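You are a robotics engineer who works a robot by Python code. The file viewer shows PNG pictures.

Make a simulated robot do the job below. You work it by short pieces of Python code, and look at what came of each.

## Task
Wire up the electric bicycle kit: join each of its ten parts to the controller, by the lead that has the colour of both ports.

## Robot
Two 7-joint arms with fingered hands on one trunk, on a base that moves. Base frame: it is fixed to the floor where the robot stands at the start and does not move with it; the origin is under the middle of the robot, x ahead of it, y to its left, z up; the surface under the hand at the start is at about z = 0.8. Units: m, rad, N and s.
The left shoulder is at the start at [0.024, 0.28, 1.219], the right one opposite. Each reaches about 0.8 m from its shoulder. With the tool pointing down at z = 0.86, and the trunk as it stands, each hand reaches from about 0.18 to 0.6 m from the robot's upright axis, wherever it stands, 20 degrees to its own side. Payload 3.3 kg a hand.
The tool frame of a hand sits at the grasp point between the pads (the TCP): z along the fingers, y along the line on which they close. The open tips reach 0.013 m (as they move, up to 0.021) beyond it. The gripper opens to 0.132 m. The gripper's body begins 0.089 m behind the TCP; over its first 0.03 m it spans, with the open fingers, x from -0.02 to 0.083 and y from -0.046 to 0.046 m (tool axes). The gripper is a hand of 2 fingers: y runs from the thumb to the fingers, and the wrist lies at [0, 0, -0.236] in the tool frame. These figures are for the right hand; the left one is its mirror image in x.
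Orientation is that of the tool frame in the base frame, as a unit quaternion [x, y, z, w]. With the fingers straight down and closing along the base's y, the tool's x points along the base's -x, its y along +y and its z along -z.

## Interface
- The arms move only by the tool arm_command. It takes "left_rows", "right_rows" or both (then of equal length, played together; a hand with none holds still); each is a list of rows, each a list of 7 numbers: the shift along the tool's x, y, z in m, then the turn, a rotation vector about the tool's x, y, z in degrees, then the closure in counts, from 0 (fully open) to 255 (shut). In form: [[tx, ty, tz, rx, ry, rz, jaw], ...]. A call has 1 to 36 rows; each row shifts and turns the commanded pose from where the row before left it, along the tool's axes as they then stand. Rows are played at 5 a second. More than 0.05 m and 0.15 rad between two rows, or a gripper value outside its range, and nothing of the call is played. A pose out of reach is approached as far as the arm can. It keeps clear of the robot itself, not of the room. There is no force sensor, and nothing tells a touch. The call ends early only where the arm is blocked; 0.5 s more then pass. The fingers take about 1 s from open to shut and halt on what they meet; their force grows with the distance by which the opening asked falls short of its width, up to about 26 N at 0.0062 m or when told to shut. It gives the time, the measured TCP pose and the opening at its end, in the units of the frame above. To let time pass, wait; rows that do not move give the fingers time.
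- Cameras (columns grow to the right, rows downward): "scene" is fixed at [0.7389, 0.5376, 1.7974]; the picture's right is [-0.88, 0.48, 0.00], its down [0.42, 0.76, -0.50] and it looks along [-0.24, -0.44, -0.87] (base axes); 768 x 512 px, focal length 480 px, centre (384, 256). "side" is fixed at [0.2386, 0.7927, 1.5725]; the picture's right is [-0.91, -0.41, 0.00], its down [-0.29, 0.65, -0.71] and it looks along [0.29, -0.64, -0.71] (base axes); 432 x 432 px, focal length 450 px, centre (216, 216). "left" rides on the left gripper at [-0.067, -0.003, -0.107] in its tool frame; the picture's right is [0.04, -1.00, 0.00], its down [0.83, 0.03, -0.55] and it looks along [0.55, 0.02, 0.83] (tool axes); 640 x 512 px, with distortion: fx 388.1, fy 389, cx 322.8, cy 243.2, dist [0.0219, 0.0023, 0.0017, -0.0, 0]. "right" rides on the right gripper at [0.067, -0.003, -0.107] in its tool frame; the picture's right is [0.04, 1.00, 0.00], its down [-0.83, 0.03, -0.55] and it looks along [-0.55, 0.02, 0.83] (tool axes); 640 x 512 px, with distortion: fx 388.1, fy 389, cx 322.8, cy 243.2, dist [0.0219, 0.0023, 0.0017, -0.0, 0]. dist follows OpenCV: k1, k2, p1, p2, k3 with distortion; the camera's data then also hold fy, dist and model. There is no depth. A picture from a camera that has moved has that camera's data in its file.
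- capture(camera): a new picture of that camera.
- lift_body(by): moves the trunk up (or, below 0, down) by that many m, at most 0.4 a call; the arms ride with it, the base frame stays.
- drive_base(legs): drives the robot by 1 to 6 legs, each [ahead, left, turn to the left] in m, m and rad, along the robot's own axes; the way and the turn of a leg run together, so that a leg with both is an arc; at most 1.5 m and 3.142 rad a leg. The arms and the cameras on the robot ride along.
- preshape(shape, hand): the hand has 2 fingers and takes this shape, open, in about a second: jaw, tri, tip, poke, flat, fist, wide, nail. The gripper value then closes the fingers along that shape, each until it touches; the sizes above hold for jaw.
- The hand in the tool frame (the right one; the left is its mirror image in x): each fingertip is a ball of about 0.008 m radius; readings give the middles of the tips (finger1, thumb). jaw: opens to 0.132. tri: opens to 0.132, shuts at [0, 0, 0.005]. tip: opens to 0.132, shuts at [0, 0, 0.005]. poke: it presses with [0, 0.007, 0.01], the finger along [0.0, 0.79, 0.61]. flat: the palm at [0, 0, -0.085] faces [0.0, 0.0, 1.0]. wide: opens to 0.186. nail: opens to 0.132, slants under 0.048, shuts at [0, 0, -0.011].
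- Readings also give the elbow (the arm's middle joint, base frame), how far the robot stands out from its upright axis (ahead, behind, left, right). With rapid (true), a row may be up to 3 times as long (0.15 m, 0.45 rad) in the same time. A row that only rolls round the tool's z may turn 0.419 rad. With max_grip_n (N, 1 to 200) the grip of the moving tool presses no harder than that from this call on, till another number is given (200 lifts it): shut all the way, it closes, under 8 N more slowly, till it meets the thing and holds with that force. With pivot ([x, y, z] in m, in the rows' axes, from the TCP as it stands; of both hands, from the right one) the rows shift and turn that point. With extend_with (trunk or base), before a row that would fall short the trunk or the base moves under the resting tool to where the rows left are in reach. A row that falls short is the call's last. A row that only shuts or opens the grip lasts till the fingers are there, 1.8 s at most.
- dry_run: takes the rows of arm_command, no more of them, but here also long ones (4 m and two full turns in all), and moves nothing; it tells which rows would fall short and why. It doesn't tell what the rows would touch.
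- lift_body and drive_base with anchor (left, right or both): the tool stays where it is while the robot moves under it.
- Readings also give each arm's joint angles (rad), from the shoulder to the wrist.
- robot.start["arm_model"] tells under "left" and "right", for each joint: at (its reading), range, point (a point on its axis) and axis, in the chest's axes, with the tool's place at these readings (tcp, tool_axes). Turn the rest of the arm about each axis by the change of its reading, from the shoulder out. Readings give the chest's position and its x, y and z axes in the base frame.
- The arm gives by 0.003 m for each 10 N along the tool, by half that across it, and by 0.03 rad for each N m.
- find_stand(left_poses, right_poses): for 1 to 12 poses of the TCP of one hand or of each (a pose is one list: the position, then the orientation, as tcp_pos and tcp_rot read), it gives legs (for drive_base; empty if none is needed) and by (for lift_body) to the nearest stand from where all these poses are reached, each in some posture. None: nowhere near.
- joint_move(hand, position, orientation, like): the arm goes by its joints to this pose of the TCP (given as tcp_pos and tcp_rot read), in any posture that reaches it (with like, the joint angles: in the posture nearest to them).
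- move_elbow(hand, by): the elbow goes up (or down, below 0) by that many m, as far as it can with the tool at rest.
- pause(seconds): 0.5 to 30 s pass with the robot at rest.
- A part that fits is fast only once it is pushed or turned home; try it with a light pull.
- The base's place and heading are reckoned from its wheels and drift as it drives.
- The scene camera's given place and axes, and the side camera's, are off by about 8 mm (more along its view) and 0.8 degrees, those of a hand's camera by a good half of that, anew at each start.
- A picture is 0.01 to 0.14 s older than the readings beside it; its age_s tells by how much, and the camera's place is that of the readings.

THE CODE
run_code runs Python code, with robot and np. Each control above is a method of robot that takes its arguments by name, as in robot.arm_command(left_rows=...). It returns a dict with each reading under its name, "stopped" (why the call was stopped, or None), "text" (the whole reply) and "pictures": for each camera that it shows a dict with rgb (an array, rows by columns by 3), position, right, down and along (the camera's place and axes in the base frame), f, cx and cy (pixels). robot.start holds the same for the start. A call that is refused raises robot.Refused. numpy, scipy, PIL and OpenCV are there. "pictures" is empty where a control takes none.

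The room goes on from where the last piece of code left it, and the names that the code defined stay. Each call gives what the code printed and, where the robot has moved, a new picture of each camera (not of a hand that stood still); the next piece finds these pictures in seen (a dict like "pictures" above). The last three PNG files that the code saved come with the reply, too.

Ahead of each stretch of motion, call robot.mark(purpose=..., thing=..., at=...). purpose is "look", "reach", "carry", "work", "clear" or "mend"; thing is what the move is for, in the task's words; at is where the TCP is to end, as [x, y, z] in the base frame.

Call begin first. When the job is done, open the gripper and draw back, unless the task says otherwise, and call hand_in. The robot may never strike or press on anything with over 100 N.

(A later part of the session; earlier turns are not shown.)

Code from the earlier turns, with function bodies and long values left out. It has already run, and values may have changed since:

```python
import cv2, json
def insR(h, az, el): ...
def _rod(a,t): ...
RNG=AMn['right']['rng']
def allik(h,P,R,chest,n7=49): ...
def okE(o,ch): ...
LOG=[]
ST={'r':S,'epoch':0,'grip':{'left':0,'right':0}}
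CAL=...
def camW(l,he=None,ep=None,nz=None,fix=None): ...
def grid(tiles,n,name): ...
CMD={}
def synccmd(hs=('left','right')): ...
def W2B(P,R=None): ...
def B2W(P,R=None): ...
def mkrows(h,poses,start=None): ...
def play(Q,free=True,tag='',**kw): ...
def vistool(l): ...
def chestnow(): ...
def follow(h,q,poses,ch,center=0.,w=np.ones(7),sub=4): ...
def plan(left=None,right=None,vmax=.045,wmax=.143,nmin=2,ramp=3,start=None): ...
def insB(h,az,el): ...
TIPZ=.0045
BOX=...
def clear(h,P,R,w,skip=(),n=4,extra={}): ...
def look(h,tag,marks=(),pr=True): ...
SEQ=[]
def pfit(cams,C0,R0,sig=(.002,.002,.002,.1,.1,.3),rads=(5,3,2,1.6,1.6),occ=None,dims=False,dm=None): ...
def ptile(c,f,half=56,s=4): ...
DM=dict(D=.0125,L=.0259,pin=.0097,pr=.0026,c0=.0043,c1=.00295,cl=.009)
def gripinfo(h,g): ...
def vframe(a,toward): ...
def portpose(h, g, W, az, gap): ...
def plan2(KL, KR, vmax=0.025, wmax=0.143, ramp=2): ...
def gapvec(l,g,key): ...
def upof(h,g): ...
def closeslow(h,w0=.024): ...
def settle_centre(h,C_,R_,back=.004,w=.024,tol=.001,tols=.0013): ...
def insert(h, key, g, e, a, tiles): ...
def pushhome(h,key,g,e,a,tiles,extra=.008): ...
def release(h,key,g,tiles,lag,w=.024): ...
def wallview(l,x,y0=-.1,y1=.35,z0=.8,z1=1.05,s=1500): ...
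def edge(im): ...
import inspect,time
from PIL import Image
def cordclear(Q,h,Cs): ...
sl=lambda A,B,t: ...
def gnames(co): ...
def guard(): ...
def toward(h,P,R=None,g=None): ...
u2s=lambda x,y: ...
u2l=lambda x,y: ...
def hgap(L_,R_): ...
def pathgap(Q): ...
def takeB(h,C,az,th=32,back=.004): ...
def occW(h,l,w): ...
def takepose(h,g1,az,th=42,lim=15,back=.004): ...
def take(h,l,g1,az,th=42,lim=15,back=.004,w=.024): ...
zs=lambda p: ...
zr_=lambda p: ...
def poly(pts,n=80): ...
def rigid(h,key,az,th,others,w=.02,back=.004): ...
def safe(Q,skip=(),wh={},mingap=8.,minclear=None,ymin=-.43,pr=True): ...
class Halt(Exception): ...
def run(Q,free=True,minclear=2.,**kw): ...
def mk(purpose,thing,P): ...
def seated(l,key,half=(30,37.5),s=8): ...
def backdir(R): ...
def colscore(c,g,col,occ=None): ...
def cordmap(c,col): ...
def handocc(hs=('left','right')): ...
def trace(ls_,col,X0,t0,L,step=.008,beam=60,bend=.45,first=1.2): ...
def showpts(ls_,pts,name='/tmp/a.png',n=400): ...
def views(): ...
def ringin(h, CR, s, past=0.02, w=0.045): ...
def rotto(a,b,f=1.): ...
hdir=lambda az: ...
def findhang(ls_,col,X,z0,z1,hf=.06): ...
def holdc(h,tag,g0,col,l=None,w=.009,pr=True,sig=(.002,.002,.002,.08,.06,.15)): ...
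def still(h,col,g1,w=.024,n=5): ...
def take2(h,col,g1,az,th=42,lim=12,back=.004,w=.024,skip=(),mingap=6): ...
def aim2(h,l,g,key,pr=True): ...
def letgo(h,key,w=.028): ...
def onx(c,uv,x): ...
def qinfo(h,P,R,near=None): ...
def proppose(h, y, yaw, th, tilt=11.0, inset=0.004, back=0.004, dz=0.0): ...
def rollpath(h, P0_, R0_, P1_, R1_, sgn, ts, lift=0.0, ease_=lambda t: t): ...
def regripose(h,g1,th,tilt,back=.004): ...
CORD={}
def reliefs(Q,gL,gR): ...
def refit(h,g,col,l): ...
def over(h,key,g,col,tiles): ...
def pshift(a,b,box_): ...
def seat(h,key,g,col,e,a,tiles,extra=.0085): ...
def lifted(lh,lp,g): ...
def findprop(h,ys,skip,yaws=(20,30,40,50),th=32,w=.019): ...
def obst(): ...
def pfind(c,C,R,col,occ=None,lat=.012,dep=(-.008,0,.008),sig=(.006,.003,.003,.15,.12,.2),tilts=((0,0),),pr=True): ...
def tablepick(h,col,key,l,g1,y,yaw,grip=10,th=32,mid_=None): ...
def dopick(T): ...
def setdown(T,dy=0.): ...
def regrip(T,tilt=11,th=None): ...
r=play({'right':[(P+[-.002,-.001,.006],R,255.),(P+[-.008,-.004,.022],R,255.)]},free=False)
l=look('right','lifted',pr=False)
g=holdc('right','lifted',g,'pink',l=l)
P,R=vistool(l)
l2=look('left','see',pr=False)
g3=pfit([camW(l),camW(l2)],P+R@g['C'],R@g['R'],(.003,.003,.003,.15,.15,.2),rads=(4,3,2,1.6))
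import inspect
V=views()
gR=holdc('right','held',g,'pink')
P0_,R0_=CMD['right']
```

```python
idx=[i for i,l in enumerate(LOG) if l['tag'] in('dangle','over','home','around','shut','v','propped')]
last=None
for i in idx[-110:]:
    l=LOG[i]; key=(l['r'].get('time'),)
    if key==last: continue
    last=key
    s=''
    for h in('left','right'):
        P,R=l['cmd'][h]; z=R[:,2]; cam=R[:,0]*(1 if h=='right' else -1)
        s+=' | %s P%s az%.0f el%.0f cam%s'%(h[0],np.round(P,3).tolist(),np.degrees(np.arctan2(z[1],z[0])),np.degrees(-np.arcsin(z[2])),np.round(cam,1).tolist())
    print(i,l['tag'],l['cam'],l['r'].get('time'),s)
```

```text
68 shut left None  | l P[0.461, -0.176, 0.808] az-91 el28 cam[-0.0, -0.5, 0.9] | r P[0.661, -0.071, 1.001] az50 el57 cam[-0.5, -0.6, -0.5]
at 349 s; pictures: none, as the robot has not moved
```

```python
print(list(LOG[-1]['r'].keys()), len(LOG))
last=None; out=[]
for i,l in enumerate(LOG):
    if 'cmd' not in l: continue
    key=tuple(np.round(np.r_[l['cmd']['left'][0],l['cmd']['right'][0]]/.01))
    if key==last: continue
    last=key; s=''
    for h in('left','right'):
        P,R=l['cmd'][h]; z=R[:,2]; cam=R[:,0]*(1 if h=='right' else -1)
        s+=' | %s %s az%.0f el%.0f cam%s'%(h[0],np.round(P,3).tolist(),np.degrees(np.arctan2(z[1],z[0])),np.degrees(-np.arcsin(z[2])),np.round(cam,1).tolist())
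    out.append('%d %s %s%s'%(i,l['tag'],l['cam'],s))
print('\n'.join(out[-40:]))
```

```text
['stopped', 'text', 't', 'left_tcp_pos', 'left_tcp_rot', 'left_width', 'left_shape', 'left_fingertips', 'left_joint angles', 'left_elbow', 'right_tcp_pos', 'right_tcp_rot', 'right_width', 'right_shape', 'right_fingertips', 'right_joint angles', 'right_elbow', "right joints allow a turn about the tool's z of", 'trunk travel left (down, up)', 'robot x, y, heading', 'stands out', 'chest position', 'chest axes'] 300
191 entering left | l [0.712, -0.008, 0.879] az-50 el48 cam[-0.5, 0.6, -0.7] | r [0.644, -0.106, 1.016] az55 el43 cam[-0.4, -0.6, -0.7]
192 home left | l [0.71, -0.007, 0.864] az-50 el48 cam[-0.5, 0.6, -0.7] | r [0.644, -0.106, 1.016] az55 el43 cam[-0.4, -0.6, -0.7]
193 pulled left | l [0.712, -0.007, 0.873] az-50 el48 cam[-0.5, 0.6, -0.7] | r [0.644, -0.106, 1.016] az55 el43 cam[-0.4, -0.6, -0.7]
196 hover red left | l [0.58, 0.118, 0.852] az-68 el85 cam[0.6, 0.8, -0.0] | r [0.615, 0.001, 0.965] az55 el45 cam[-0.4, -0.6, -0.7]
198 at left | l [0.579, 0.117, 0.817] az-67 el85 cam[0.6, 0.8, -0.0] | r [0.615, 0.001, 0.965] az55 el45 cam[-0.4, -0.6, -0.7]
200 raised left | l [0.6, 0.2, 1.005] az-65 el66 cam[-0.4, 0.8, -0.4] | r [0.578, 0.17, 0.935] az58 el45 cam[-0.4, -0.6, -0.7]
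205 raised left | l [0.625, 0.16, 1.145] az-58 el28 cam[-0.2, 0.4, -0.9] | r [0.588, 0.143, 1.08] az60 el36 cam[-0.3, -0.5, -0.8]
210  scene | l [0.684, 0.303, 1.134] az-61 el8 cam[-0.5, -0.1, -0.8] | r [0.638, 0.206, 1.109] az60 el36 cam[-0.3, -0.5, -0.8]
214  scene | l [0.694, 0.285, 1.143] az-59 el-3 cam[-0.7, -0.4, -0.6] | r [0.66, 0.211, 1.184] az60 el36 cam[-0.3, -0.5, -0.8]
218 dangle left | l [0.673, 0.221, 0.922] az-35 el48 cam[-0.6, 0.4, -0.7] | r [0.72, 0.232, 1.185] az60 el36 cam[-0.3, -0.5, -0.8]
221 around left | l [0.696, 0.204, 0.926] az-32 el50 cam[-0.7, 0.4, -0.6] | r [0.72, 0.232, 1.185] az60 el36 cam[-0.3, -0.5, -0.8]
223 over left | l [0.81, 0.29, 0.911] az-32 el40 cam[-0.5, 0.4, -0.8] | r [0.722, 0.236, 1.118] az60 el36 cam[-0.3, -0.5, -0.8]
224 entering left | l [0.809, 0.29, 0.903] az-33 el41 cam[-0.5, 0.4, -0.8] | r [0.722, 0.236, 1.118] az60 el36 cam[-0.3, -0.5, -0.8]
225 home left | l [0.81, 0.29, 0.888] az-33 el41 cam[-0.5, 0.4, -0.8] | r [0.722, 0.236, 1.118] az60 el36 cam[-0.3, -0.5, -0.8]
226 pulled left | l [0.811, 0.289, 0.898] az-33 el41 cam[-0.5, 0.4, -0.8] | r [0.722, 0.236, 1.118] az60 el36 cam[-0.3, -0.5, -0.8]
231 dangle left | l [0.703, 0.305, 1.024] az-45 el46 cam[-0.5, 0.5, -0.7] | r [0.722, 0.236, 1.118] az60 el36 cam[-0.3, -0.5, -0.8]
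234 around left | l [0.733, 0.272, 1.006] az-49 el47 cam[-0.5, 0.6, -0.7] | r [0.722, 0.236, 1.118] az60 el36 cam[-0.3, -0.5, -0.8]
240  scene | l [0.733, 0.272, 1.006] az-49 el47 cam[-0.5, 0.6, -0.7] | r [0.704, 0.204, 1.123] az60 el36 cam[-0.3, -0.5, -0.8]
245 over left | l [0.712, 0.066, 0.887] az-49 el45 cam[-0.5, 0.5, -0.7] | r [0.66, -0.04, 1.09] az50 el40 cam[-0.4, -0.5, -0.8]
246 entering left | l [0.713, 0.065, 0.878] az-49 el45 cam[-0.5, 0.5, -0.7] | r [0.66, -0.04, 1.09] az50 el40 cam[-0.4, -0.5, -0.8]
247 home left | l [0.713, 0.066, 0.862] az-49 el45 cam[-0.5, 0.5, -0.7] | r [0.66, -0.04, 1.09] az50 el40 cam[-0.4, -0.5, -0.8]
248 pulled left | l [0.713, 0.065, 0.873] az-49 el45 cam[-0.5, 0.5, -0.7] | r [0.66, -0.04, 1.09] az50 el40 cam[-0.4, -0.5, -0.8]
250 hover left | l [0.579, -0.027, 0.838] az-90 el32 cam[0.0, -0.5, 0.8] | r [0.66, -0.04, 1.09] az50 el40 cam[-0.4, -0.5, -0.8]
251 at left | l [0.579, -0.045, 0.81] az-90 el32 cam[-0.0, -0.5, 0.8] | r [0.66, -0.04, 1.09] az50 el40 cam[-0.4, -0.5, -0.8]
253 propped left | l [0.619, -0.177, 0.821] az-60 el32 cam[0.3, -0.5, 0.8] | r [0.66, -0.04, 1.09] az50 el40 cam[-0.4, -0.5, -0.8]
258 lifted left | l [0.611, -0.17, 0.837] az-54 el31 cam[0.1, -0.5, 0.8] | r [0.66, -0.04, 1.09] az50 el40 cam[-0.4, -0.5, -0.8]
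260 high left | l [0.59, 0.115, 1.19] az-60 el22 cam[-0.8, -0.5, 0.2] | r [0.559, 0.091, 0.916] az48 el48 cam[-0.5, -0.6, -0.7]
266 around right | l [0.59, 0.115, 1.19] az-60 el22 cam[-0.8, -0.5, 0.2] | r [0.61, 0.173, 0.927] az51 el52 cam[-0.5, -0.6, -0.6]
273 over right | l [0.711, 0.101, 0.886] az-38 el35 cam[-0.4, 0.4, -0.8] | r [0.822, 0.018, 0.876] az53 el53 cam[-0.5, -0.6, -0.6]
275 entering right | l [0.711, 0.101, 0.886] az-38 el35 cam[-0.4, 0.4, -0.8] | r [0.82, 0.017, 0.87] az53 el51 cam[-0.5, -0.6, -0.6]
276 home right | l [0.711, 0.101, 0.886] az-38 el35 cam[-0.4, 0.4, -0.8] | r [0.82, 0.017, 0.854] az53 el51 cam[-0.5, -0.6, -0.6]
277 pulled right | l [0.711, 0.101, 0.886] az-38 el35 cam[-0.4, 0.4, -0.8] | r [0.821, 0.018, 0.863] az53 el51 cam[-0.5, -0.6, -0.6]
279 entering left | l [0.71, 0.1, 0.877] az-38 el35 cam[-0.4, 0.4, -0.8] | r [0.822, 0.019, 0.858] az53 el52 cam[-0.5, -0.6, -0.6]
280 home left | l [0.71, 0.1, 0.86] az-38 el35 cam[-0.4, 0.4, -0.8] | r [0.822, 0.019, 0.858] az53 el52 cam[-0.5, -0.6, -0.6]
281 pulled left | l [0.71, 0.1, 0.871] az-38 el35 cam[-0.4, 0.4, -0.8] | r [0.822, 0.019, 0.858] az53 el52 cam[-0.5, -0.6, -0.6]
283 hover right | l [0.6, 0.331, 1.0] az-42 el42 cam[-0.5, 0.4, -0.7] | r [0.576, 0.197, 0.839] az108 el32 cam[-0.2, 0.5, 0.8]
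284 at right | l [0.6, 0.331, 1.0] az-42 el42 cam[-0.5, 0.4, -0.7] | r [0.571, 0.218, 0.809] az110 el32 cam[-0.2, 0.5, 0.8]
286 propped right | l [0.6, 0.331, 1.0] az-42 el42 cam[-0.5, 0.4, -0.7] | r [0.618, 0.168, 0.822] az48 el32 cam[0.4, 0.4, 0.8]
293 lifted right | l [0.6, 0.331, 1.0] az-42 el42 cam[-0.5, 0.4, -0.7] | r [0.609, 0.166, 0.842] az43 el31 cam[0.3, 0.5, 0.8]
299 held right | l [0.6, 0.331, 1.0] az-42 el42 cam[-0.5, 0.4, -0.7] | r [0.61, 0.163, 0.836] az43 el32 cam[0.3, 0.5, 0.8]
at 349 s; pictures: none, as the robot has not moved
```

```python
def rolled(h,az,el,roll):
    # camera-on-top pose (az, el), rolled by 'roll' degrees toward the camera-below pose
    return insR(h,az,el)@_rod(np.array([0,0,1.]),np.radians(roll)*(-1 if h=='right' else 1))
P0_,R0_=CMD['right']; PL0,RL0=CMD['left']
Pt=np.array([.595,.06,1.185]); Rt=rolled('right',56,22,80); print(np.round(Rt[:,0],2),'exit',np.round(-Rt@gR['R'][:,2],2))
KR=[(P0_+[-.012,-.008,.05],sl(R0_,Rt,.05),None),(P0_+(Pt-P0_)*[.9,.45,.5],sl(R0_,Rt,.45),None),(P0_+(Pt-P0_)*[1,.85,.85],sl(R0_,Rt,.85),None),(Pt,Rt,None)]
Ph=np.array([.545,.05,.92]); Rh=insB('left',-35,40)
KL=[(PL0,RL0,None),(PL0+(Ph-PL0)*[.4,.15,.15],sl(RL0,Rh,.2),None),(PL0+(Ph-PL0)*[.9,.65,.7],sl(RL0,Rh,.7),None),(Ph,Rh,None)]
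Q=plan2(KL,KR,vmax=.03); safe(Q,minclear=2)
```

```text
[-0.78  0.6   0.16] exit [ 0.09 -0.98  0.18]
left n17 margin 0.06(q4) end [1.31, 0.33, -1.69, 2.29, -1.0, -1.11, 0.8] elbow y 0.39..0.57 z>1.13 clear ((96.3, 'ctrl', 'tnail'), 16)
right n17 margin 0.00(q2) end [0.76, -0.23, -0.67, 2.38, 0.8, -1.97, -0.38] elbow y -0.29..-0.14 z>0.96 clear ((22.6, 'ctrl', 'fknuck'), 0)
arm gap 0.128 hand gap ((130.5, 'fknuck', 'tnail'), 8)
UNSAFE ['right joint limit']
at 349 s; pictures: none, as the robot has not moved
```

```python
print(np.round(RNG,2).tolist())
ch=chestnow(); q0=np.array(ST['r']['right_joint angles'])
def mkKR(Pt,Rt): return [(P0_+[-.012,-.008,.05],sl(R0_,Rt,.05),None),(P0_+(Pt-P0_)*[.9,.45,.5],sl(R0_,Rt,.45),None),(P0_+(Pt-P0_)*[1,.85,.85],sl(R0_,Rt,.85),None),(Pt,Rt,None)]
for Pt in ([.605,.06,1.18],[.605,.08,1.18],[.605,.04,1.18],[.605,.10,1.18]):
  for az,el in ((56,22),(50,18),(60,25),(62,18),(55,14)):
    Pt=np.array(Pt); Q=plan(right=mkKR(Pt,rolled('right',az,el,80))); o=follow('right',q0,Q['right'],ch,.15); m=np.minimum(o[:,:7]-RNG[:,0],RNG[:,1]-o[:,:7])
    print(Pt,az,el,np.round(m.min(0),2),np.round(o[-1,:7],2),np.round(o[:,7].max(),4), m[:,1].argmin())
```

```text
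[[-1.15, 2.97], [-0.4, 2.57], [-2.57, 2.57], [0.03, 2.51], [-1.47, 1.47], [-2.01, 2.01], [-3.0, 3.0]]
[0.605 0.06  1.18 ] 56 22 [1.13 0.   0.84 0.16 0.63 0.06 0.56] [ 0.74 -0.24 -0.64  2.35  0.83 -1.95 -0.46] 0.0809 7
[0.605 0.06  1.18 ] 50 18 [1.41 0.07 0.84 0.1  0.92 0.23 0.56] [ 0.62 -0.24 -0.67  2.41  0.55 -1.78 -0.19] 0.0 9
[0.605 0.06  1.18 ] 60 25 [1.34 0.46 0.84 0.21 0.1  0.81 0.25] [ 1.63  0.48 -1.02  2.29 -1.23 -0.47  2.53] 0.0 7
[0.605 0.06  1.18 ] 62 18 [1.46 0.48 0.84 0.17 0.47 0.84 0.56] [ 1.51  0.58 -1.05  2.34 -0.99 -0.56  2.32] 0.0 0
[0.605 0.06  1.18 ] 55 14 [1.53 0.47 0.84 0.09 0.16 0.77 0.42] [ 1.44  0.45 -0.97  2.42 -1.22 -0.82  2.51] 0.0 0
[0.605 0.08  1.18 ] 56 22 [1.38 0.01 0.84 0.21 0.06 0.11 0.56] [ 0.75 -0.26 -0.7   2.3   0.86 -1.89 -0.44] 0.0001 8
[0.605 0.08  1.18 ] 50 18 [1.46 0.07 0.84 0.15 0.96 0.28 0.56] [ 0.62 -0.26 -0.71  2.36  0.5  -1.73 -0.12] 0.0 9
[0.605 0.08  1.18 ] 60 25 [1.33 0.41 0.84 0.27 0.08 0.8  0.27] [ 1.63  0.41 -1.04  2.23 -1.24 -0.51  2.53] 0.0 7
[0.605 0.08  1.18 ] 62 18 [1.48 0.48 0.84 0.22 0.41 0.84 0.56] [ 1.48  0.48 -1.02  2.29 -1.05 -0.61  2.31] 0.0 0
[0.605 0.08  1.18 ] 55 14 [1.53 0.48 0.84 0.15 0.11 0.76 0.45] [ 1.43  0.37 -0.98  2.36 -1.24 -0.86  2.5 ] 0.0 0
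[0.605 0.04  1.18 ] 56 22 [1.31 0.48 0.84 0.11 0.02 0.74 0.09] [ 1.66  0.54 -1.07  2.4  -1.22 -0.56  2.65] 0.0001 0
[0.605 0.04  1.18 ] 50 18 [1.32 0.07 0.84 0.05 0.88 0.17 0.56] [ 0.61 -0.22 -0.63  2.46  0.59 -1.84 -0.25] 0.0 8
[0.605 0.04  1.18 ] 60 25 [1.35 0.48 0.84 0.16 0.1  0.82 0.23] [ 1.62  0.56 -0.99  2.33 -1.22 -0.43  2.52] 0.0 0
[0.605 0.04  1.18 ] 62 18 [1.43 0.47 0.84 0.12 0.53 0.84 0.56] [ 1.54  0.68 -1.08  2.38 -0.93 -0.52  2.31] 0.0 0
[0.605 0.04  1.18 ] 55 14 [1.47 0.47 0.83 0.04 0.3  0.77 0.4 ] [ 1.5   0.58 -1.05  2.47 -1.1  -0.77  2.5 ] 0.0 0
[0.605 0.1   1.18 ] 56 22 [1.39 0.   0.84 0.26 0.36 0.16 0.56] [ 0.77 -0.28 -0.75  2.24  0.89 -1.84 -0.43] 0.0015 8
[0.605 0.1   1.18 ] 50 18 [1.52 0.06 0.84 0.21 1.02 0.33 0.56] [ 0.63 -0.28 -0.74  2.3   0.44 -1.68 -0.05] 0.0 10
[0.605 0.1   1.18 ] 60 25 [1.33 0.38 0.84 0.32 0.04 0.77 0.31] [ 1.63  0.33 -1.05  2.17 -1.24 -0.55  2.51] 0.0 7
[0.605 0.1   1.18 ] 62 18 [1.52 0.48 0.84 0.27 0.36 0.84 0.56] [ 1.45  0.39 -0.99  2.23 -1.1  -0.65  2.29] 0.0 0
[0.605 0.1   1.18 ] 55 14 [1.56 0.46 0.84 0.21 0.05 0.76 0.51] [ 1.41  0.29 -0.98  2.3  -1.26 -0.9   2.47] 0.0 9
at 349 s; pictures: none, as the robot has not moved
```

```python
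Pt=np.array([.605,.075,1.183]); Rt=rolled('right',49,18,80)
KR=mkKR(Pt,Rt)
Ph=np.array([.55,.065,.92]); Rh=insB('left',-35,40)
KL=[(PL0,RL0,None),(PL0+(Ph-PL0)*[.4,.15,.15],sl(RL0,Rh,.2),None),(PL0+(Ph-PL0)*[.9,.65,.7],sl(RL0,Rh,.7),None),(Ph,Rh,None)]
Q=plan2(KL,KR,vmax=.03)
d=robot.dry_run(left_rows=mkrows('left',Q['left']),right_rows=mkrows('right',Q['right'])); print(d['text'][:400])
mk('carry','pink lead',Pt)
run(Q)
time.sleep(1.5)
V=views(); gR=holdc('right','high',gR,'pink',l=V[3])
X=findhang(V[:3],'pink',[.61,.02],.88,.96,.07)
grid([V[2]['c']['rgb'],V[3]['c']['rgb']],2,'/tmp/c.png')
```

```text
every row is in reach
left fingertips at the last pose, as now bent (base frame): [[0.542, 0.047, 0.916], [0.565, 0.081, 0.916]]
right fingertips at the last pose, as now bent (base frame): [[0.611, 0.078, 1.191], [0.604, 0.076, 1.169]]
left n16 margin 0.08(q4) end [1.27, 0.43, -1.66, 2.31, -0.89, -1.09, 0.63] elbow y 0.41..0.57 z>1.12 clear ((92.4, 'ctrl', 'tnail'), 15)
right n16 margin 0.12(q2) end [0.65, -0.23, -0.72, 2.37, 0.48, -1.75, -0.06] elbow y -0.28..-0.16 z>0.96 clear ((22.8, 'ctrl', 'fknuck'), 0)
arm gap 0.125 hand gap ((128.1, 'fknuck', 'tknuck'), 7)
left meas-cmd mm [1.6 0.7 0.1] mrad [4.7 1.1 1. ] w 0.0237 q [1.48, 0.36, -1.89, 2.33, -0.77, -1.09, 0.78]
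right meas-cmd mm [ 1.  -0.1 -0.4] mrad [2.1 1.1 4.3] w 0.0128 q [0.79, -0.11, -0.87, 2.38, 0.72, -1.76, -0.04]
high      up -1.4 side -3.6 along 0.7 theta 43.9 yaw 5.3 roll -1.6 (70/120) col 0.77 w 0.0128
pink hangs at [0.606 0.017 0.918] score 11.3 views 2
at 356 s; pictures: scene, right, left, side, c.png
```

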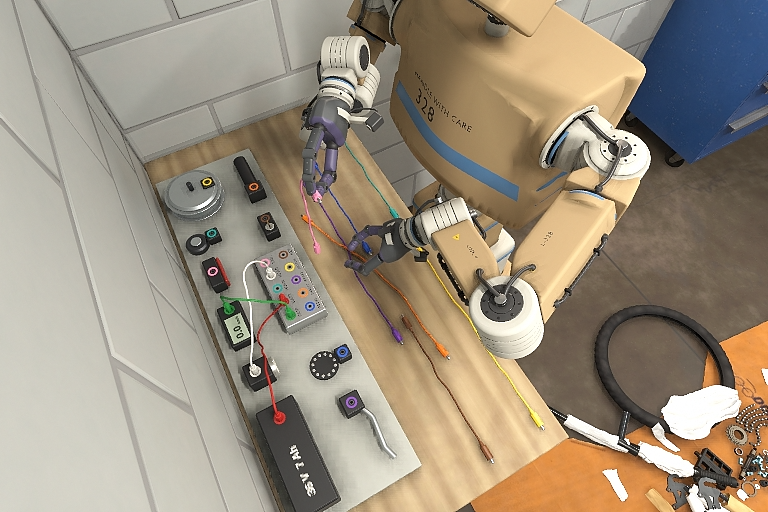

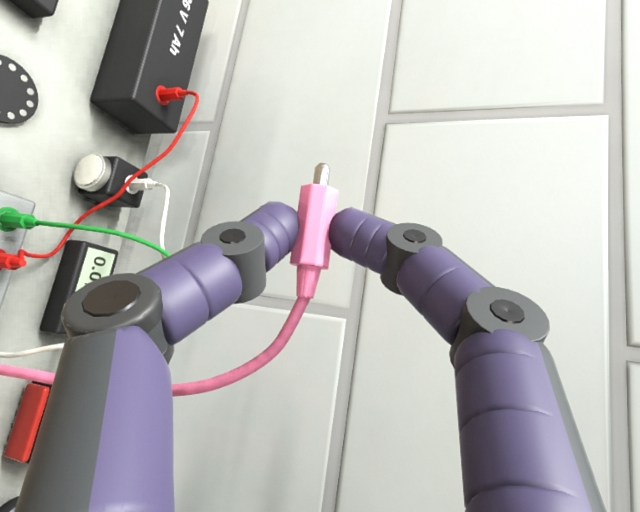

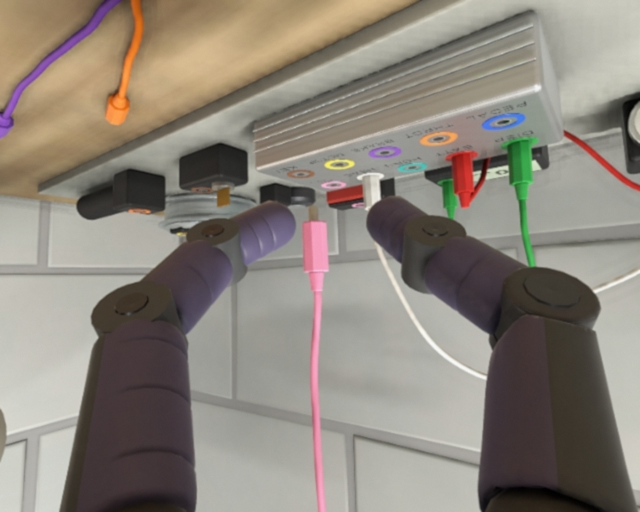

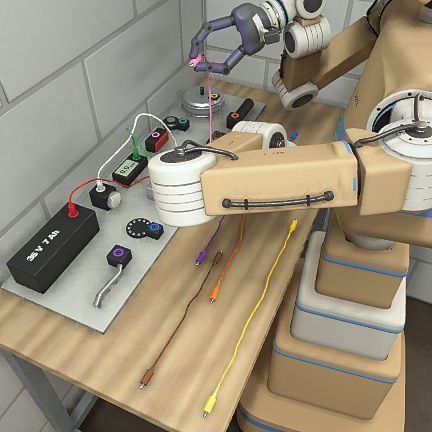

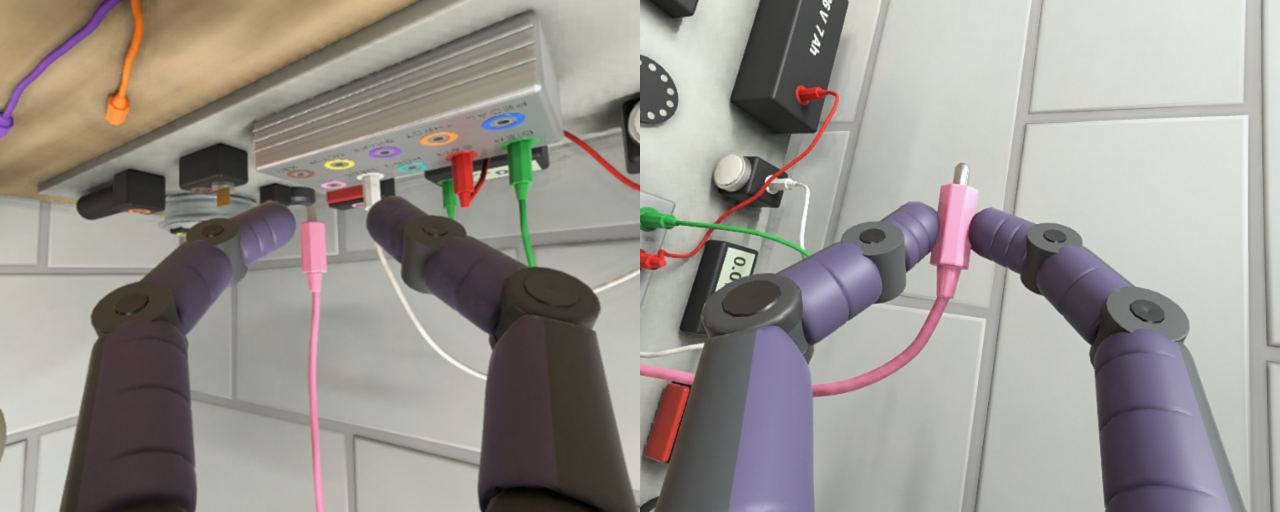

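```python
l=look('left','dangle',pr=False); c=camW(l)
SEQ.clear()
g1=pfind(c,X,vframe([0,0,-1.],X-c['position']),'pink',occ=occW('left',l,.024),lat=.012,dep=(-.012,-.006,0,.006,.012))
t1=ptile(c,g1,(36,60),3)
gR2=holdc('right','high',gR,'pink')
print(ST['r']['right_width'],ST['r']['right_fingertips'])
grid([t1,SEQ[-1]],2,'/tmp/a.png')
```

```text
pink C [0.6136 0.0172 0.9151] axis [-0.01 -0.   -1.  ] 117/148 col 1.00
high      up -1.7 side -3.0 along 0.9 theta 51.3 yaw 4.0 roll 0.5 (70/109) col 0.67 w 0.0128
0.0128 [[-0.0003, 0.0081, 0.0031], [0.0, -0.0155, 0.0038]]
at 360 s; pictures: a.png
```

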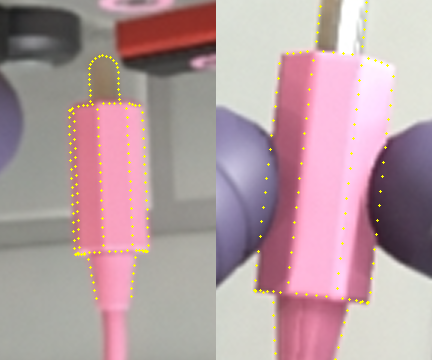

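```python
mk('reach','pink lead',g1['C'])
gL=take2('left','pink',g1,-35,th=52)
gR=holdc('right','high',gR2,'pink')
grid(SEQ,len(SEQ),'/tmp/a.png')
```

```text
still after 4 [0.624  0.0188 0.9142] [-0.06  0.04 -1.  ] 122 moved 1.6
left vis-cmd mm [-0.1  1.2 -0.9] mrad [ 4.7 -0.6 -0.7]
left meas-cmd mm [ 0.8 -1.4  1.3] mrad [-1.6  1.8  4.7] w 0.0237 q [1.49, 0.35, -1.82, 1.95, -0.53, -0.58, 0.31]
around    up 2.5 side -2.9 along 5.2 theta 49.7 yaw -1.0 roll -2.1 (113/131) col 1.00 w 0.0237
left meas-cmd mm [ 0.2 -0.7  0.8] mrad [-6.   0.8  2.8] w 0.0237 q [1.48, 0.36, -1.82, 1.96, -0.52, -0.58, 0.3]
around    up -1.4 side -2.1 along 5.2 theta 49.7 yaw -1.0 roll -1.9 (107/131) col 1.00 w 0.0237
left meas-cmd mm [-0.5 -2.6  0.4] mrad [-6.   0.8  2.8] w 0.0237 q [1.48, 0.37, -1.82, 1.94, -0.52, -0.57, 0.29]
around    up 0.1 side -1.3 along 5.5 theta 49.7 yaw -0.6 roll -2.0 (97/115) col 1.00 w 0.0237
left meas-cmd mm [-0.6 -2.5  0.3] mrad [-6.   0.8  2.8] w 0.0156 q [1.48, 0.37, -1.82, 1.94, -0.52, -0.57, 0.29]
shut      up 1.5 side -1.2 along 5.6 theta 53.2 yaw 1.4 roll -1.6 (80/112) col 1.00 w 0.0156
high      up -1.6 side -4.1 along 0.4 theta 61.8 yaw 4.7 roll -1.1 (55/98) col 0.73 w 0.0129
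at 373 s; pictures: scene, left, side, a.png
```

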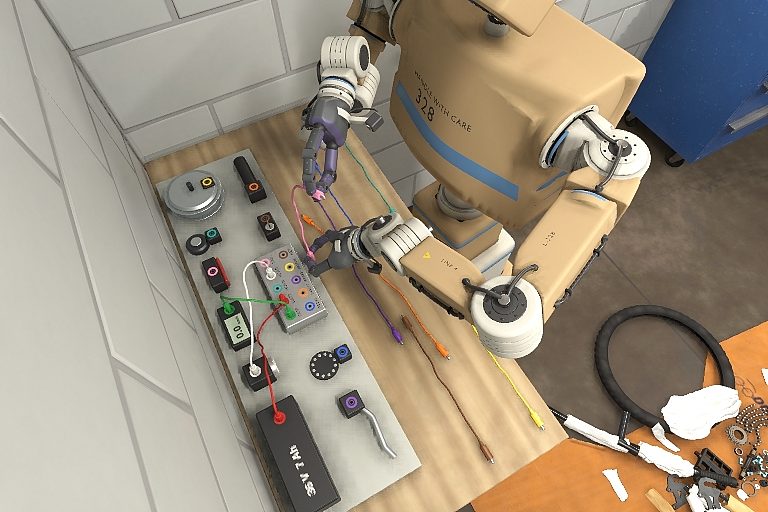

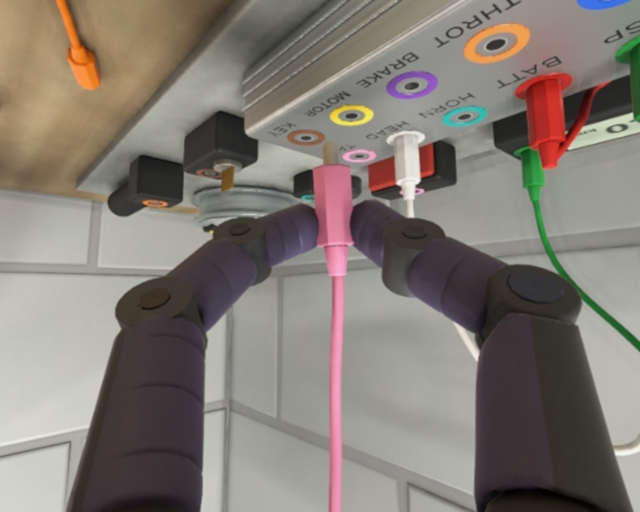

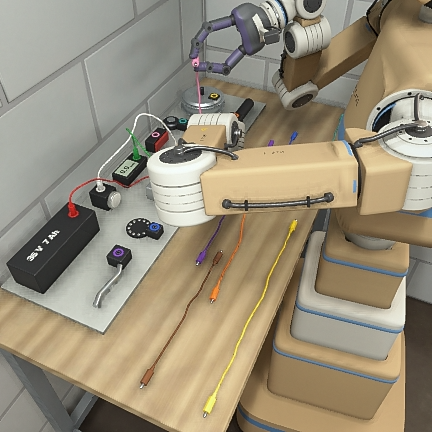

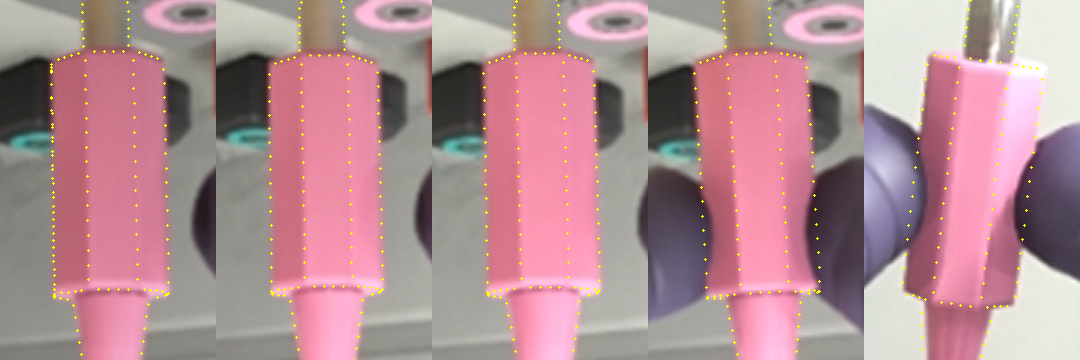

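```python
PL0,RL0=CMD['left']; PR0,RR0=CMD['right']; done=False
for azr,Pr in ((38,[.615,-.06,1.04]),(32,[.62,-.05,1.04]),(30,[.63,-.04,1.05])):
    Pr=np.array(Pr); Rr=insB('right',azr,30)
    ps,ph=rollpath('right',PR0,RR0,Pr,Rr,-1,[.3,.65,1])
    KR=[(PR0+(Pr-PR0)*f,r_,None) for f,(p,r_) in zip(([.1,.45,.3],[.5,.85,.7],[1,1,1]),ps)]
    Pl=np.array([.675,.025,.925]); Rl=insB('left',-25,37)
    KL=[(PL0+(Pl-PL0)*f,sl(RL0,Rl,f),None) for f in(.4,.8,1)]
    Q=plan2(KL,KR,vmax=.03); a,b=reliefs(Q,gL,gR); print('roll',np.degrees(ph),'relief dist',np.round(np.linalg.norm(a-b,axis=1),3)); cordclear(Q,'left',obst())
    if safe(Q,minclear=5): done=True; break
if done:
    mk('carry','pink lead',Pr); run(Q,pr=False); SEQ.clear()
    gR=holdc('right','mid',gR,'pink'); gL=holdc('left','mid',gL,'pink')
```

```text
roll -95.50000907455077 relief dist [0.243 0.235 0.225 0.216 0.208 0.2   0.193 0.187 0.181 0.175 0.17  0.165 0.16  0.158]
left cord clearance (36.7, 13, 'fnail') end (36.7, 13, 'fnail')
left n14 margin 0.59(q4) end [1.23, 0.23, -1.55, 1.81, -0.67, -1.0, 0.37] elbow y 0.36..0.40 z>1.11 clear ((37.1, 'c_white.cord', 'fnail'), 13)
right n14 margin 0.00(q4) end [0.08, -0.21, -0.36, 2.51, 0.33, -1.69, -2.11] elbow y -0.24..-0.20 z>0.94 clear ((156.9, 'c_white.cord', 'tnail'), 13)
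arm gap 0.094 hand gap ((70.7, 'palm', 'fknuck'), 13)
UNSAFE ['right reach', 'right joint limit']
roll -93.01548278792191 relief dist [0.243 0.235 0.225 0.216 0.207 0.199 0.191 0.184 0.177 0.171 0.165 0.159 0.154 0.151]
left cord clearance (36.7, 13, 'fnail') end (36.7, 13, 'fnail')
left n14 margin 0.59(q4) end [1.23, 0.23, -1.55, 1.81, -0.67, -1.0, 0.37] elbow y 0.36..0.40 z>1.11 clear ((37.1, 'c_white.cord', 'fnail'), 13)
right n14 margin 0.00(q4) end [0.29, 0.21, -0.65, 2.51, 0.18, -1.63, -1.37] elbow y -0.31..-0.20 z>0.94 clear ((151.7, 'c_white.cord', 'tnail'), 13)
arm gap 0.089 hand gap ((60.9, 'palm', 'fknuck'), 13)
UNSAFE ['right reach', 'right joint limit']
roll -92.18061796003782 relief dist [0.243 0.236 0.227 0.218 0.21  0.202 0.194 0.186 0.179 0.173 0.166 0.16  0.155 0.152]
left cord clearance (36.7, 13, 'fnail') end (36.7, 13, 'fnail')
left n14 margin 0.59(q4) end [1.23, 0.23, -1.55, 1.81, -0.67, -1.0, 0.37] elbow y 0.36..0.40 z>1.11 clear ((37.1, 'c_white.cord', 'fnail'), 13)
right n14 margin 0.00(q4) end [0.48, 0.29, -0.8, 2.5, 0.21, -1.67, -1.19] elbow y -0.32..-0.20 z>0.96 clear ((152.7, 'c_white.cord', 'tnail'), 13)
arm gap 0.080 hand gap ((61.1, 'palm', 'fknuck'), 13)
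UNSAFE ['right reach', 'right joint limit']
at 373 s; pictures: none, as the robot has not moved
```

```python
done=False
for azr,Pr in ((45,[.655,-.06,1.04]),(42,[.665,-.055,1.04]),(40,[.675,-.05,1.045])):
    Pr=np.array(Pr); Rr=insB('right',azr,30)
    ps,ph=rollpath('right',PR0,RR0,Pr,Rr,-1,[.35,.72,1])
    KR=[(PR0+(Pr-PR0)*f,r_,None) for f,(p,r_) in zip(([.2,.45,.3],[.6,.85,.7],[1,1,1]),ps)]
    Pl=np.array([.682,.022,.925]); Rl=insB('left',-25,37)
    KL=[(PL0+(Pl-PL0)*f,sl(RL0,Rl,f),None) for f in(.5,.9,1)]
    Q=plan2(KL,KR,vmax=.03); a,b=reliefs(Q,gL,gR); print('roll',np.degrees(ph),'relief dist',np.round(np.linalg.norm(a-b,axis=1),3)); cordclear(Q,'left',obst())
    if safe(Q,minclear=5): done=True; break
if done:
    mk('carry','pink lead',Pr); run(Q,pr=False); SEQ.clear()
    gR=holdc('right','mid',gR,'pink'); gL=holdc('left','mid',gL,'pink')
```

```text
roll -98.37284714471991 relief dist [0.244 0.237 0.229 0.221 0.214 0.206 0.198 0.191 0.183 0.175 0.167 0.158 0.151 0.147]
left cord clearance (29.3, 13, 'fnail') end (29.3, 13, 'fnail')
left n14 margin 0.59(q4) end [1.23, 0.22, -1.55, 1.77, -0.66, -0.98, 0.35] elbow y 0.35..0.39 z>1.11 clear ((30.1, 'c_white.cord', 'fnail'), 13)
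right n14 margin 0.00(q4) end [0.36, -0.09, -0.41, 2.4, 1.07, -1.83, -2.7] elbow y -0.23..-0.20 z>0.95 clear ((138.7, 'c_white.cord', 'tnail'), 13)
arm gap 0.094 hand gap ((77.1, 'palm', 'fknuck'), 13)
UNSAFE ['right joint limit']
roll -97.14396821244974 relief dist [0.244 0.237 0.229 0.221 0.213 0.205 0.197 0.189 0.181 0.172 0.164 0.155 0.147 0.144]
left cord clearance (29.3, 13, 'fnail') end (29.3, 13, 'fnail')
left n14 margin 0.59(q4) end [1.23, 0.22, -1.55, 1.77, -0.66, -0.98, 0.35] elbow y 0.35..0.39 z>1.11 clear ((30.1, 'c_white.cord', 'fnail'), 13)
right n14 margin 0.02(q4) end [0.36, -0.1, -0.44, 2.37, 1.02, -1.76, -2.61] elbow y -0.24..-0.20 z>0.95 clear ((134.1, 'c_white.cord', 'fnail'), 13)
arm gap 0.094 hand gap ((76.3, 'palm', 'fknuck'), 13)
UNSAFE ['right joint limit']
roll -96.32294315101241 relief dist [0.244 0.238 0.23  0.222 0.214 0.206 0.198 0.19  0.182 0.173 0.165 0.156 0.149 0.145]
left cord clearance (29.3, 13, 'fnail') end (29.3, 13, 'fnail')
left n14 margin 0.59(q4) end [1.23, 0.22, -1.55, 1.77, -0.66, -0.98, 0.35] elbow y 0.35..0.39 z>1.11 clear ((30.1, 'c_white.cord', 'fnail'), 13)
right n14 margin 0.03(q4) end [0.38, -0.1, -0.46, 2.34, 0.97, -1.72, -2.52] elbow y -0.24..-0.20 z>0.96 clear ((134.3, 'c_white.cord', 'fnail'), 13)
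arm gap 0.094 hand gap ((79.8, 'palm', 'fknuck'), 13)
UNSAFE ['right joint limit']
at 373 s; pictures: none, as the robot has not moved
```

```python
done=False
for azr,Pr in ((42,[.675,-.06,1.04]),(40,[.685,-.055,1.04])):
    Pr=np.array(Pr); Rr=insB('right',azr,30)
    ps,ph=rollpath('right',PR0,RR0,Pr,Rr,-1,[.35,.72,1])
    KR=[(PR0+(Pr-PR0)*f,r_,None) for f,(p,r_) in zip(([.45,.4,.3],[.8,.8,.7],[1,1,1]),ps)]
    Pl=np.array([.686,.022,.925]); Rl=insB('left',-25,37)
    KL=[(PL0+(Pl-PL0)*f,sl(RL0,Rl,f),None) for f in(.55,.92,1)]
    Q=plan2(KL,KR,vmax=.03); a,b=reliefs(Q,gL,gR); print('roll',np.degrees(ph),'relief dist',np.round(np.linalg.norm(a-b,axis=1),3)); cordclear(Q,'left',obst())
    if safe(Q,minclear=5): done=True; break
if done:
    mk('carry','pink lead',Pr); run(Q,pr=False); SEQ.clear()
    gR=holdc('right','mid',gR,'pink'); gL=holdc('left','mid',gL,'pink')
```

```text
roll -97.14396821244974 relief dist [0.244 0.237 0.228 0.22  0.211 0.203 0.194 0.186 0.178 0.17  0.162 0.155 0.149 0.146]
left cord clearance (25.4, 13, 'fnail') end (25.4, 13, 'fnail')
left n14 margin 0.60(q4) end [1.23, 0.22, -1.55, 1.75, -0.65, -0.97, 0.33] elbow y 0.35..0.39 z>1.11 clear ((27.1, 'c_white.cord', 'fnail'), 13)
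right n14 margin 0.11(q4) end [0.35, -0.19, -0.32, 2.34, 0.94, -1.77, -2.68] elbow y -0.21..-0.19 z>0.96 clear ((132.2, 'c_white.cord', 'fnail'), 13)
arm gap 0.094 hand gap ((82.8, 'palm', 'fknuck'), 13)
left meas-cmd mm [-0.7 -0.6  0.2] mrad [-4.6  2.4 -0.9] w 0.0156 q [1.42, 0.18, -1.76, 1.78, -0.63, -0.91, 0.58]
right meas-cmd mm [-0.1  1.7  1.3] mrad [ 0.3  2.1 -2.4] w 0.0125 q [0.39, -0.08, -0.44, 2.36, 1.07, -1.78, -2.63]
mid       up -1.6 side -3.3 along 0.6 theta 68.7 yaw 2.8 roll -1.7 (94/118) col 0.99 w 0.0125
mid       up 2.5 side -1.2 along 5.8 theta 53.8 yaw 1.0 roll -1.2 (86/117) col 1.00 w 0.0156
at 377 s; pictures: scene, right, left, side
```

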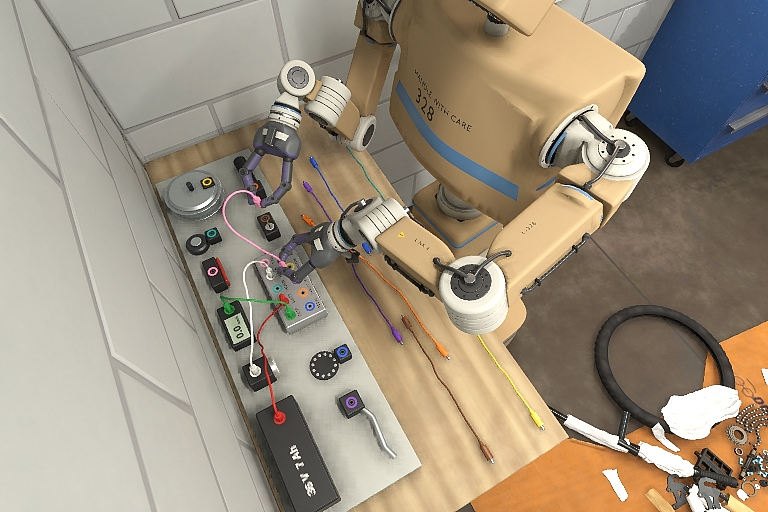

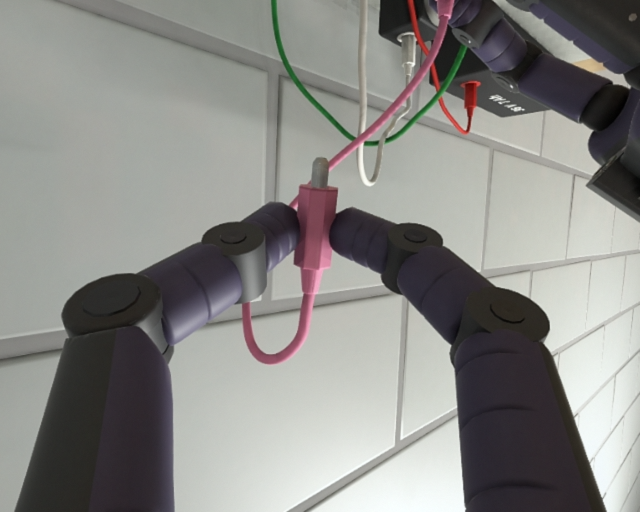

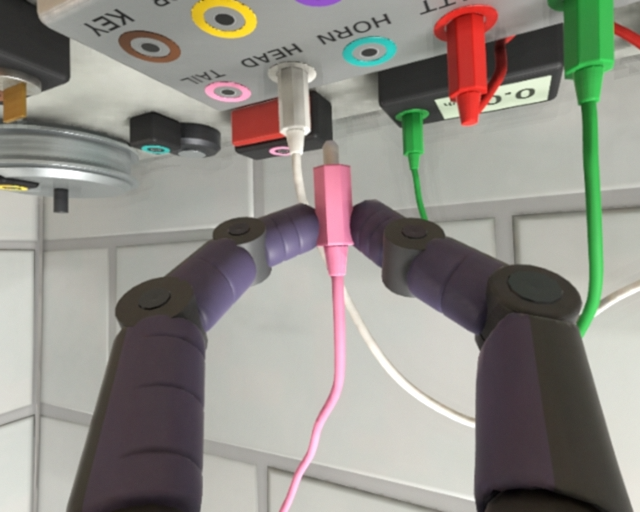

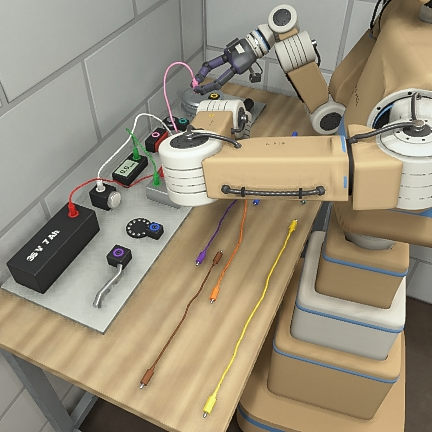

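```python
PL0,RL0=CMD['left']; PR0,RR0=CMD['right']; done=False
gR_=dict(gR)
for azr in (42,36,30):
    Pr,Rr=W2B(*portpose('right',gR,CAL['W']['p_pink'],azr,.006)); Pl,Rl=W2B(*portpose('left',gL,CAL['W']['c_pink'],-3,.012))
    KR=[(np.array([.75,-.09,1.0]),sl(RR0,Rr,.4),None),(Pr+[-.008,-.004,.045],sl(RR0,Rr,.9),None),(Pr,Rr,None)]
    KL=[(np.array([.675,-.005,.925]),sl(RL0,Rl,.4),None),(Pl+[-.028,0,.022],sl(RL0,Rl,.95),None),(Pl+[-.004,0,.002],Rl,None)]
    Q=plan2(KL,KR,vmax=.025); a,b=reliefs(Q,gL,gR); print('relief dist',np.round(np.linalg.norm(a-b,axis=1),3)); cordclear(Q,'left',obst()); cordclear(Q,'right',obst())
    print(clear('left',*B2W(Pl,Rl),.0156),clear('right',*B2W(Pr,Rr),.0125))
    if safe(Q,minclear=1): done=True; break
print(done)
```

```text
relief dist [0.144 0.143 0.144 0.144 0.142 0.139 0.137 0.137 0.137 0.133 0.125 0.12 ]
left cord clearance (20.8, 11, 'tknuck') end (20.8, 11, 'tknuck')
right cord clearance (78.1, 11, 'fmid') end (78.1, 11, 'fmid')
[(4.6, 'c_white.cord', 'tknuck'), (10.6, 'c_white.rel', 'tdist'), (15.6, 'c_white', 'tnail'), (31.5, 'ctrl', 'fnail')] [(20.7, 'tail', 'fball'), (24.6, 'keyblk', 'cam'), (26.3, 'plate', 'cam'), (31.3, 'horn', 'cam')]
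left n12 margin 0.14(q2) end [1.11, -0.27, -1.54, 1.19, -0.54, -1.28, 0.39] elbow y 0.21..0.34 z>1.09 clear ((12.2, 'c_white.cord', 'tknuck'), 11)
right n12 margin 0.00(q2) end [0.43, -0.19, 0.51, 1.33, -0.91, -0.69, -1.82] elbow y -0.22..-0.14 z>0.96 clear ((21.0, 'tail', 'fball'), 11)
arm gap 0.038 hand gap ((35.5, 'fknuck', 'palm'), 11)
UNSAFE ['right reach', 'right joint limit']
relief dist [0.144 0.143 0.144 0.144 0.142 0.139 0.137 0.137 0.137 0.133 0.125 0.12 ]
left cord clearance (20.8, 11, 'tknuck') end (20.8, 11, 'tknuck')
right cord clearance (72.9, 11, 'fmid') end (72.9, 11, 'fmid')
[(4.6, 'c_white.cord', 'tknuck'), (10.6, 'c_white.rel', 'tdist'), (15.6, 'c_white', 'tnail'), (31.5, 'ctrl', 'fnail')] [(17.0, 'keyblk', 'cam'), (20.7, 'tail', 'fball'), (26.3, 'plate', 'cam'), (28.7, 'key', 'cam')]
left n12 margin 0.14(q2) end [1.11, -0.27, -1.54, 1.19, -0.54, -1.28, 0.39] elbow y 0.21..0.34 z>1.09 clear ((12.2, 'c_white.cord', 'tknuck'), 11)
right n12 margin 0.00(q2) end [0.34, -0.19, 0.34, 1.44, -0.7, -0.64, -1.77] elbow y -0.22..-0.15 z>0.95 clear ((17.0, 'keyblk', 'cam'), 11)
arm gap 0.039 hand gap ((24.0, 'fknuck', 'palm'), 11)
UNSAFE ['right reach', 'right joint limit']
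relief dist [0.144 0.144 0.144 0.144 0.142 0.139 0.137 0.137 0.137 0.133 0.125 0.12 ]
left cord clearance (20.8, 11, 'tknuck') end (20.8, 11, 'tknuck')
right cord clearance (68.0, 11, 'fmid') end (68.0, 11, 'fmid')
[(4.6, 'c_white.cord', 'tknuck'), (10.6, 'c_white.rel', 'tdist'), (15.6, 'c_white', 'tnail'), (31.5, 'ctrl', 'fnail')] [(10.6, 'keyblk', 'cam'), (20.1, 'key', 'cam'), (20.7, 'tail', 'fball'), (26.3, 'plate', 'cam')]
left n12 margin 0.14(q2) end [1.11, -0.27, -1.54, 1.19, -0.54, -1.28, 0.39] elbow y 0.21..0.34 z>1.09 clear ((12.2, 'c_white.cord', 'tknuck'), 11)
right n12 margin 0.00(q2) end [0.28, -0.22, 0.24, 1.51, -0.48, -0.63, -1.81] elbow y -0.21..-0.15 z>0.95 clear ((10.6, 'keyblk', 'cam'), 11)
arm gap 0.037 hand gap ((11.8, 'fmid', 'palm'), 11)
UNSAFE ['right reach', 'right joint limit']
False
at 377 s; pictures: none, as the robot has not moved
```

```python
azr=44
Pr,Rr=W2B(*portpose('right',gR,CAL['W']['p_pink'],azr,.006)); Pl,Rl=W2B(*portpose('left',gL,CAL['W']['c_pink'],-3,.012))
KR=[(np.array([.75,-.09,1.0]),sl(RR0,Rr,.4),None),(Pr+[-.008,-.004,.045],sl(RR0,Rr,.9),None),(Pr,Rr,None)]
KL=[(np.array([.675,-.005,.925]),sl(RL0,Rl,.4),None),(Pl+[-.028,0,.022],sl(RL0,Rl,.95),None),(Pl+[-.004,0,.002],Rl,None)]
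Q=plan2(KL,KR,vmax=.025)
d=robot.dry_run(left_rows=mkrows('left',Q['left']),right_rows=mkrows('right',Q['right'])); print(d['text'][:600])
ch=chestnow(); q0=np.array(ST['r']['right_joint angles']); print(ST['r']['right_elbow'])
for cen in(0,.15,.5,1.):
    o=follow('right',q0,Q['right'],ch,cen); print(cen); print(np.round(o[::2],2))
o=okE(allik('right',Pr,Rr,ch,61),ch); print(np.round(o,2))
```

```text
right hand would fall short: row 2, 3, 4, 5, 6, 7, 8, 9, 10, 11, 12 (row 2: the arm would meet the robot's body; short by 0.009 m and 0.0 rad; another posture of the arm reaches the last pose; with extend_with the robot looks for a place from which the rows are in reach)
left fingertips at the last pose, as now bent (base frame): [[0.712, -0.057, 0.896], [0.713, -0.034, 0.896]]
right fingertips at the last pose, as now bent (base frame): [[0.815, -0.077, 0.878], [0.832, -0.093, 0.879]]
[0.397, -0.2243, 0.9555]
0
[[ 0.4  -0.15 -0.35  2.3   1.11 -1.78 -2.78  0.    0.39 -0.21  0.96]
 [ 0.43 -0.4   0.07  2.17  0.92 -1.75 -3.    0.04  0.39 -0.15  0.98]
 [ 0.61 -0.4   0.53  2.1   0.69 -1.68 -3.    0.18  0.43 -0.15  1.  ]
 [ 1.38 -0.4   2.27  1.7  -1.47 -1.7  -2.24  0.15  0.52 -0.15  1.14]
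 [ 0.62 -0.4   0.92  1.47 -1.19 -1.06 -1.88  0.    0.43 -0.16  1.  ]
 [ 0.6  -0.39  0.96  1.31 -1.03 -0.97 -2.13  0.    0.42 -0.17  0.99]]
0.15
[[ 0.39 -0.16 -0.34  2.3   1.08 -1.78 -2.78  0.    0.39 -0.2   0.96]
 [ 0.43 -0.4   0.07  2.17  0.92 -1.75 -3.    0.04  0.39 -0.15  0.98]
 [ 0.6  -0.4   0.52  2.1   0.7  -1.68 -3.    0.18  0.43 -0.15  1.  ]
 [ 1.38 -0.4   2.29  1.71 -1.47 -1.7  -2.25  0.15  0.52 -0.15  1.14]
 [ 0.59 -0.37  0.86  1.47 -1.18 -1.03 -1.82  0.    0.42 -0.17  0.99]
 [ 0.49 -0.23  0.64  1.32 -1.01 -0.78 -1.86  0.    0.41 -0.21  0.97]]
0.5
[[ 0.38 -0.2  -0.31  2.31  1.02 -1.77 -2.77  0.    0.38 -0.19  0.96]
 [ 0.43 -0.4   0.07  2.17  0.92 -1.75 -3.    0.04  0.39 -0.15  0.98]
 [ 0.59 -0.4   0.49  2.09  0.74 -1.69 -3.    0.17  0.42 -0.15  1.  ]
 [ 1.4  -0.4   2.33  1.75 -1.47 -1.72 -2.28  0.16  0.52 -0.15  1.15]
 [ 0.54 -0.3   0.74  1.48 -1.17 -0.95 -1.73  0.    0.42 -0.19  0.98]
 [ 0.42 -0.04  0.32  1.35 -0.91 -0.59 -1.61  0.    0.41 -0.25  0.96]]
1.0
[[ 0.36 -0.24 -0.27  2.31  0.96 -1.77 -2.76  0.    0.38 -0.18  0.96]
 [ 0.43 -0.4   0.07  2.17  0.92 -1.75 -3.    0.04  0.39 -0.15  0.98]
 [ 0.58 -0.4   0.44  2.1   0.78 -1.69 -3.    0.16  0.42 -0.15  1.  ]
 [ 1.52 -0.4   2.5   1.86 -1.47 -1.76 -2.49  0.14  0.53 -0.14  1.17]
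 [ 0.51 -0.25  0.64  1.48 -1.14 -0.89 -1.65  0.    0.42 -0.2   0.97]
 [ 0.41  0.18 -0.03  1.38 -0.75 -0.41 -1.34  0.    0.41 -0.31  0.96]]
[[ 0.56 -0.35  0.88  1.28 -1.01 -0.9  -2.1   0.05  0.42 -0.18  0.98]
 [ 0.52 -0.3   0.77  1.29 -1.   -0.83 -2.    0.11  0.41 -0.19  0.98]
 [ 0.48 -0.23  0.64  1.29 -0.99 -0.75 -1.9   0.17  0.41 -0.21  0.97]
 [ 0.41 -0.01  0.27  1.32 -0.87 -0.53 -1.6   0.39  0.41 -0.26  0.96]
 [ 0.4   0.07  0.14  1.34 -0.82 -0.47 -1.5   0.47  0.41 -0.28  0.96]
 [ 0.4   0.15  0.01  1.35 -0.75 -0.4  -1.4   0.55  0.41 -0.3   0.96]
 [ 0.41  0.23 -0.12  1.36 -0.68 -0.35 -1.3   0.64  0.41 -0.32  0.96]
 [ 0.43  0.31 -0.25  1.38 -0.61 -0.3  -1.2   0.72  0.42 -0.34  0.97]
 [ 0.46  0.39 -0.39  1.39 -0.52 -0.25 -1.1   0.79  0.42 -0.36  0.98]
 [ 0.5   0.47 -0.53  1.4  -0.44 -0.21 -1.    0.87  0.43 -0.37  0.99]
 [ 0.55  0.53 -0.68  1.41 -0.35 -0.19 -0.9   0.93  0.44 -0.39  1.  ]
 [ 0.62  0.59 -0.84  1.42 -0.25 -0.16 -0.8   0.99  0.45 -0.4   1.02]
 [ 0.7   0.64 -1.01  1.42 -0.16 -0.15 -0.7   1.04  0.46 -0.4   1.03]
 [ 0.79  0.68 -1.19  1.42 -0.06 -0.14 -0.6   1.08  0.47 -0.41  1.05]
 [ 0.9   0.7  -1.38  1.42  0.03 -0.14 -0.5   1.09  0.48 -0.41  1.06]
 [ 1.    0.71 -1.58  1.42  0.13 -0.14 -0.4   0.99  0.49 -0.41  1.08]
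 [ 1.11  0.7  -1.77  1.42  0.23 -0.16 -0.3   0.8   0.5  -0.41  1.1 ]
 [ 1.21  0.68 -1.96  1.41  0.32 -0.18 -0.2   0.61  0.51 -0.4   1.11]
 [ 1.3   0.64 -2.14  1.4   0.41 -0.21 -0.1   0.42  0.52 -0.4   1.13]
 [ 1.39  0.59 -2.31  1.39  0.5  -0.24  0.    0.25  0.53 -0.38  1.14]
 [ 1.45  0.53 -2.48  1.38  0.58 -0.28  0.1   0.09  0.54 -0.37  1.16]
 [ 1.56 -0.2   2.54  1.28  1.01 -0.95  1.1   0.03  0.55 -0.19  1.18]
 [ 1.54 -0.26  2.44  1.29  0.99 -1.01  1.2   0.12  0.54 -0.18  1.18]
 [ 1.51 -0.32  2.35  1.3   0.97 -1.07  1.3   0.09  0.54 -0.17  1.17]
 [ 1.49 -0.36  2.27  1.3   0.94 -1.12  1.4   0.04  0.53 -0.16  1.17]]
at 377 s; pictures: scene, side
```

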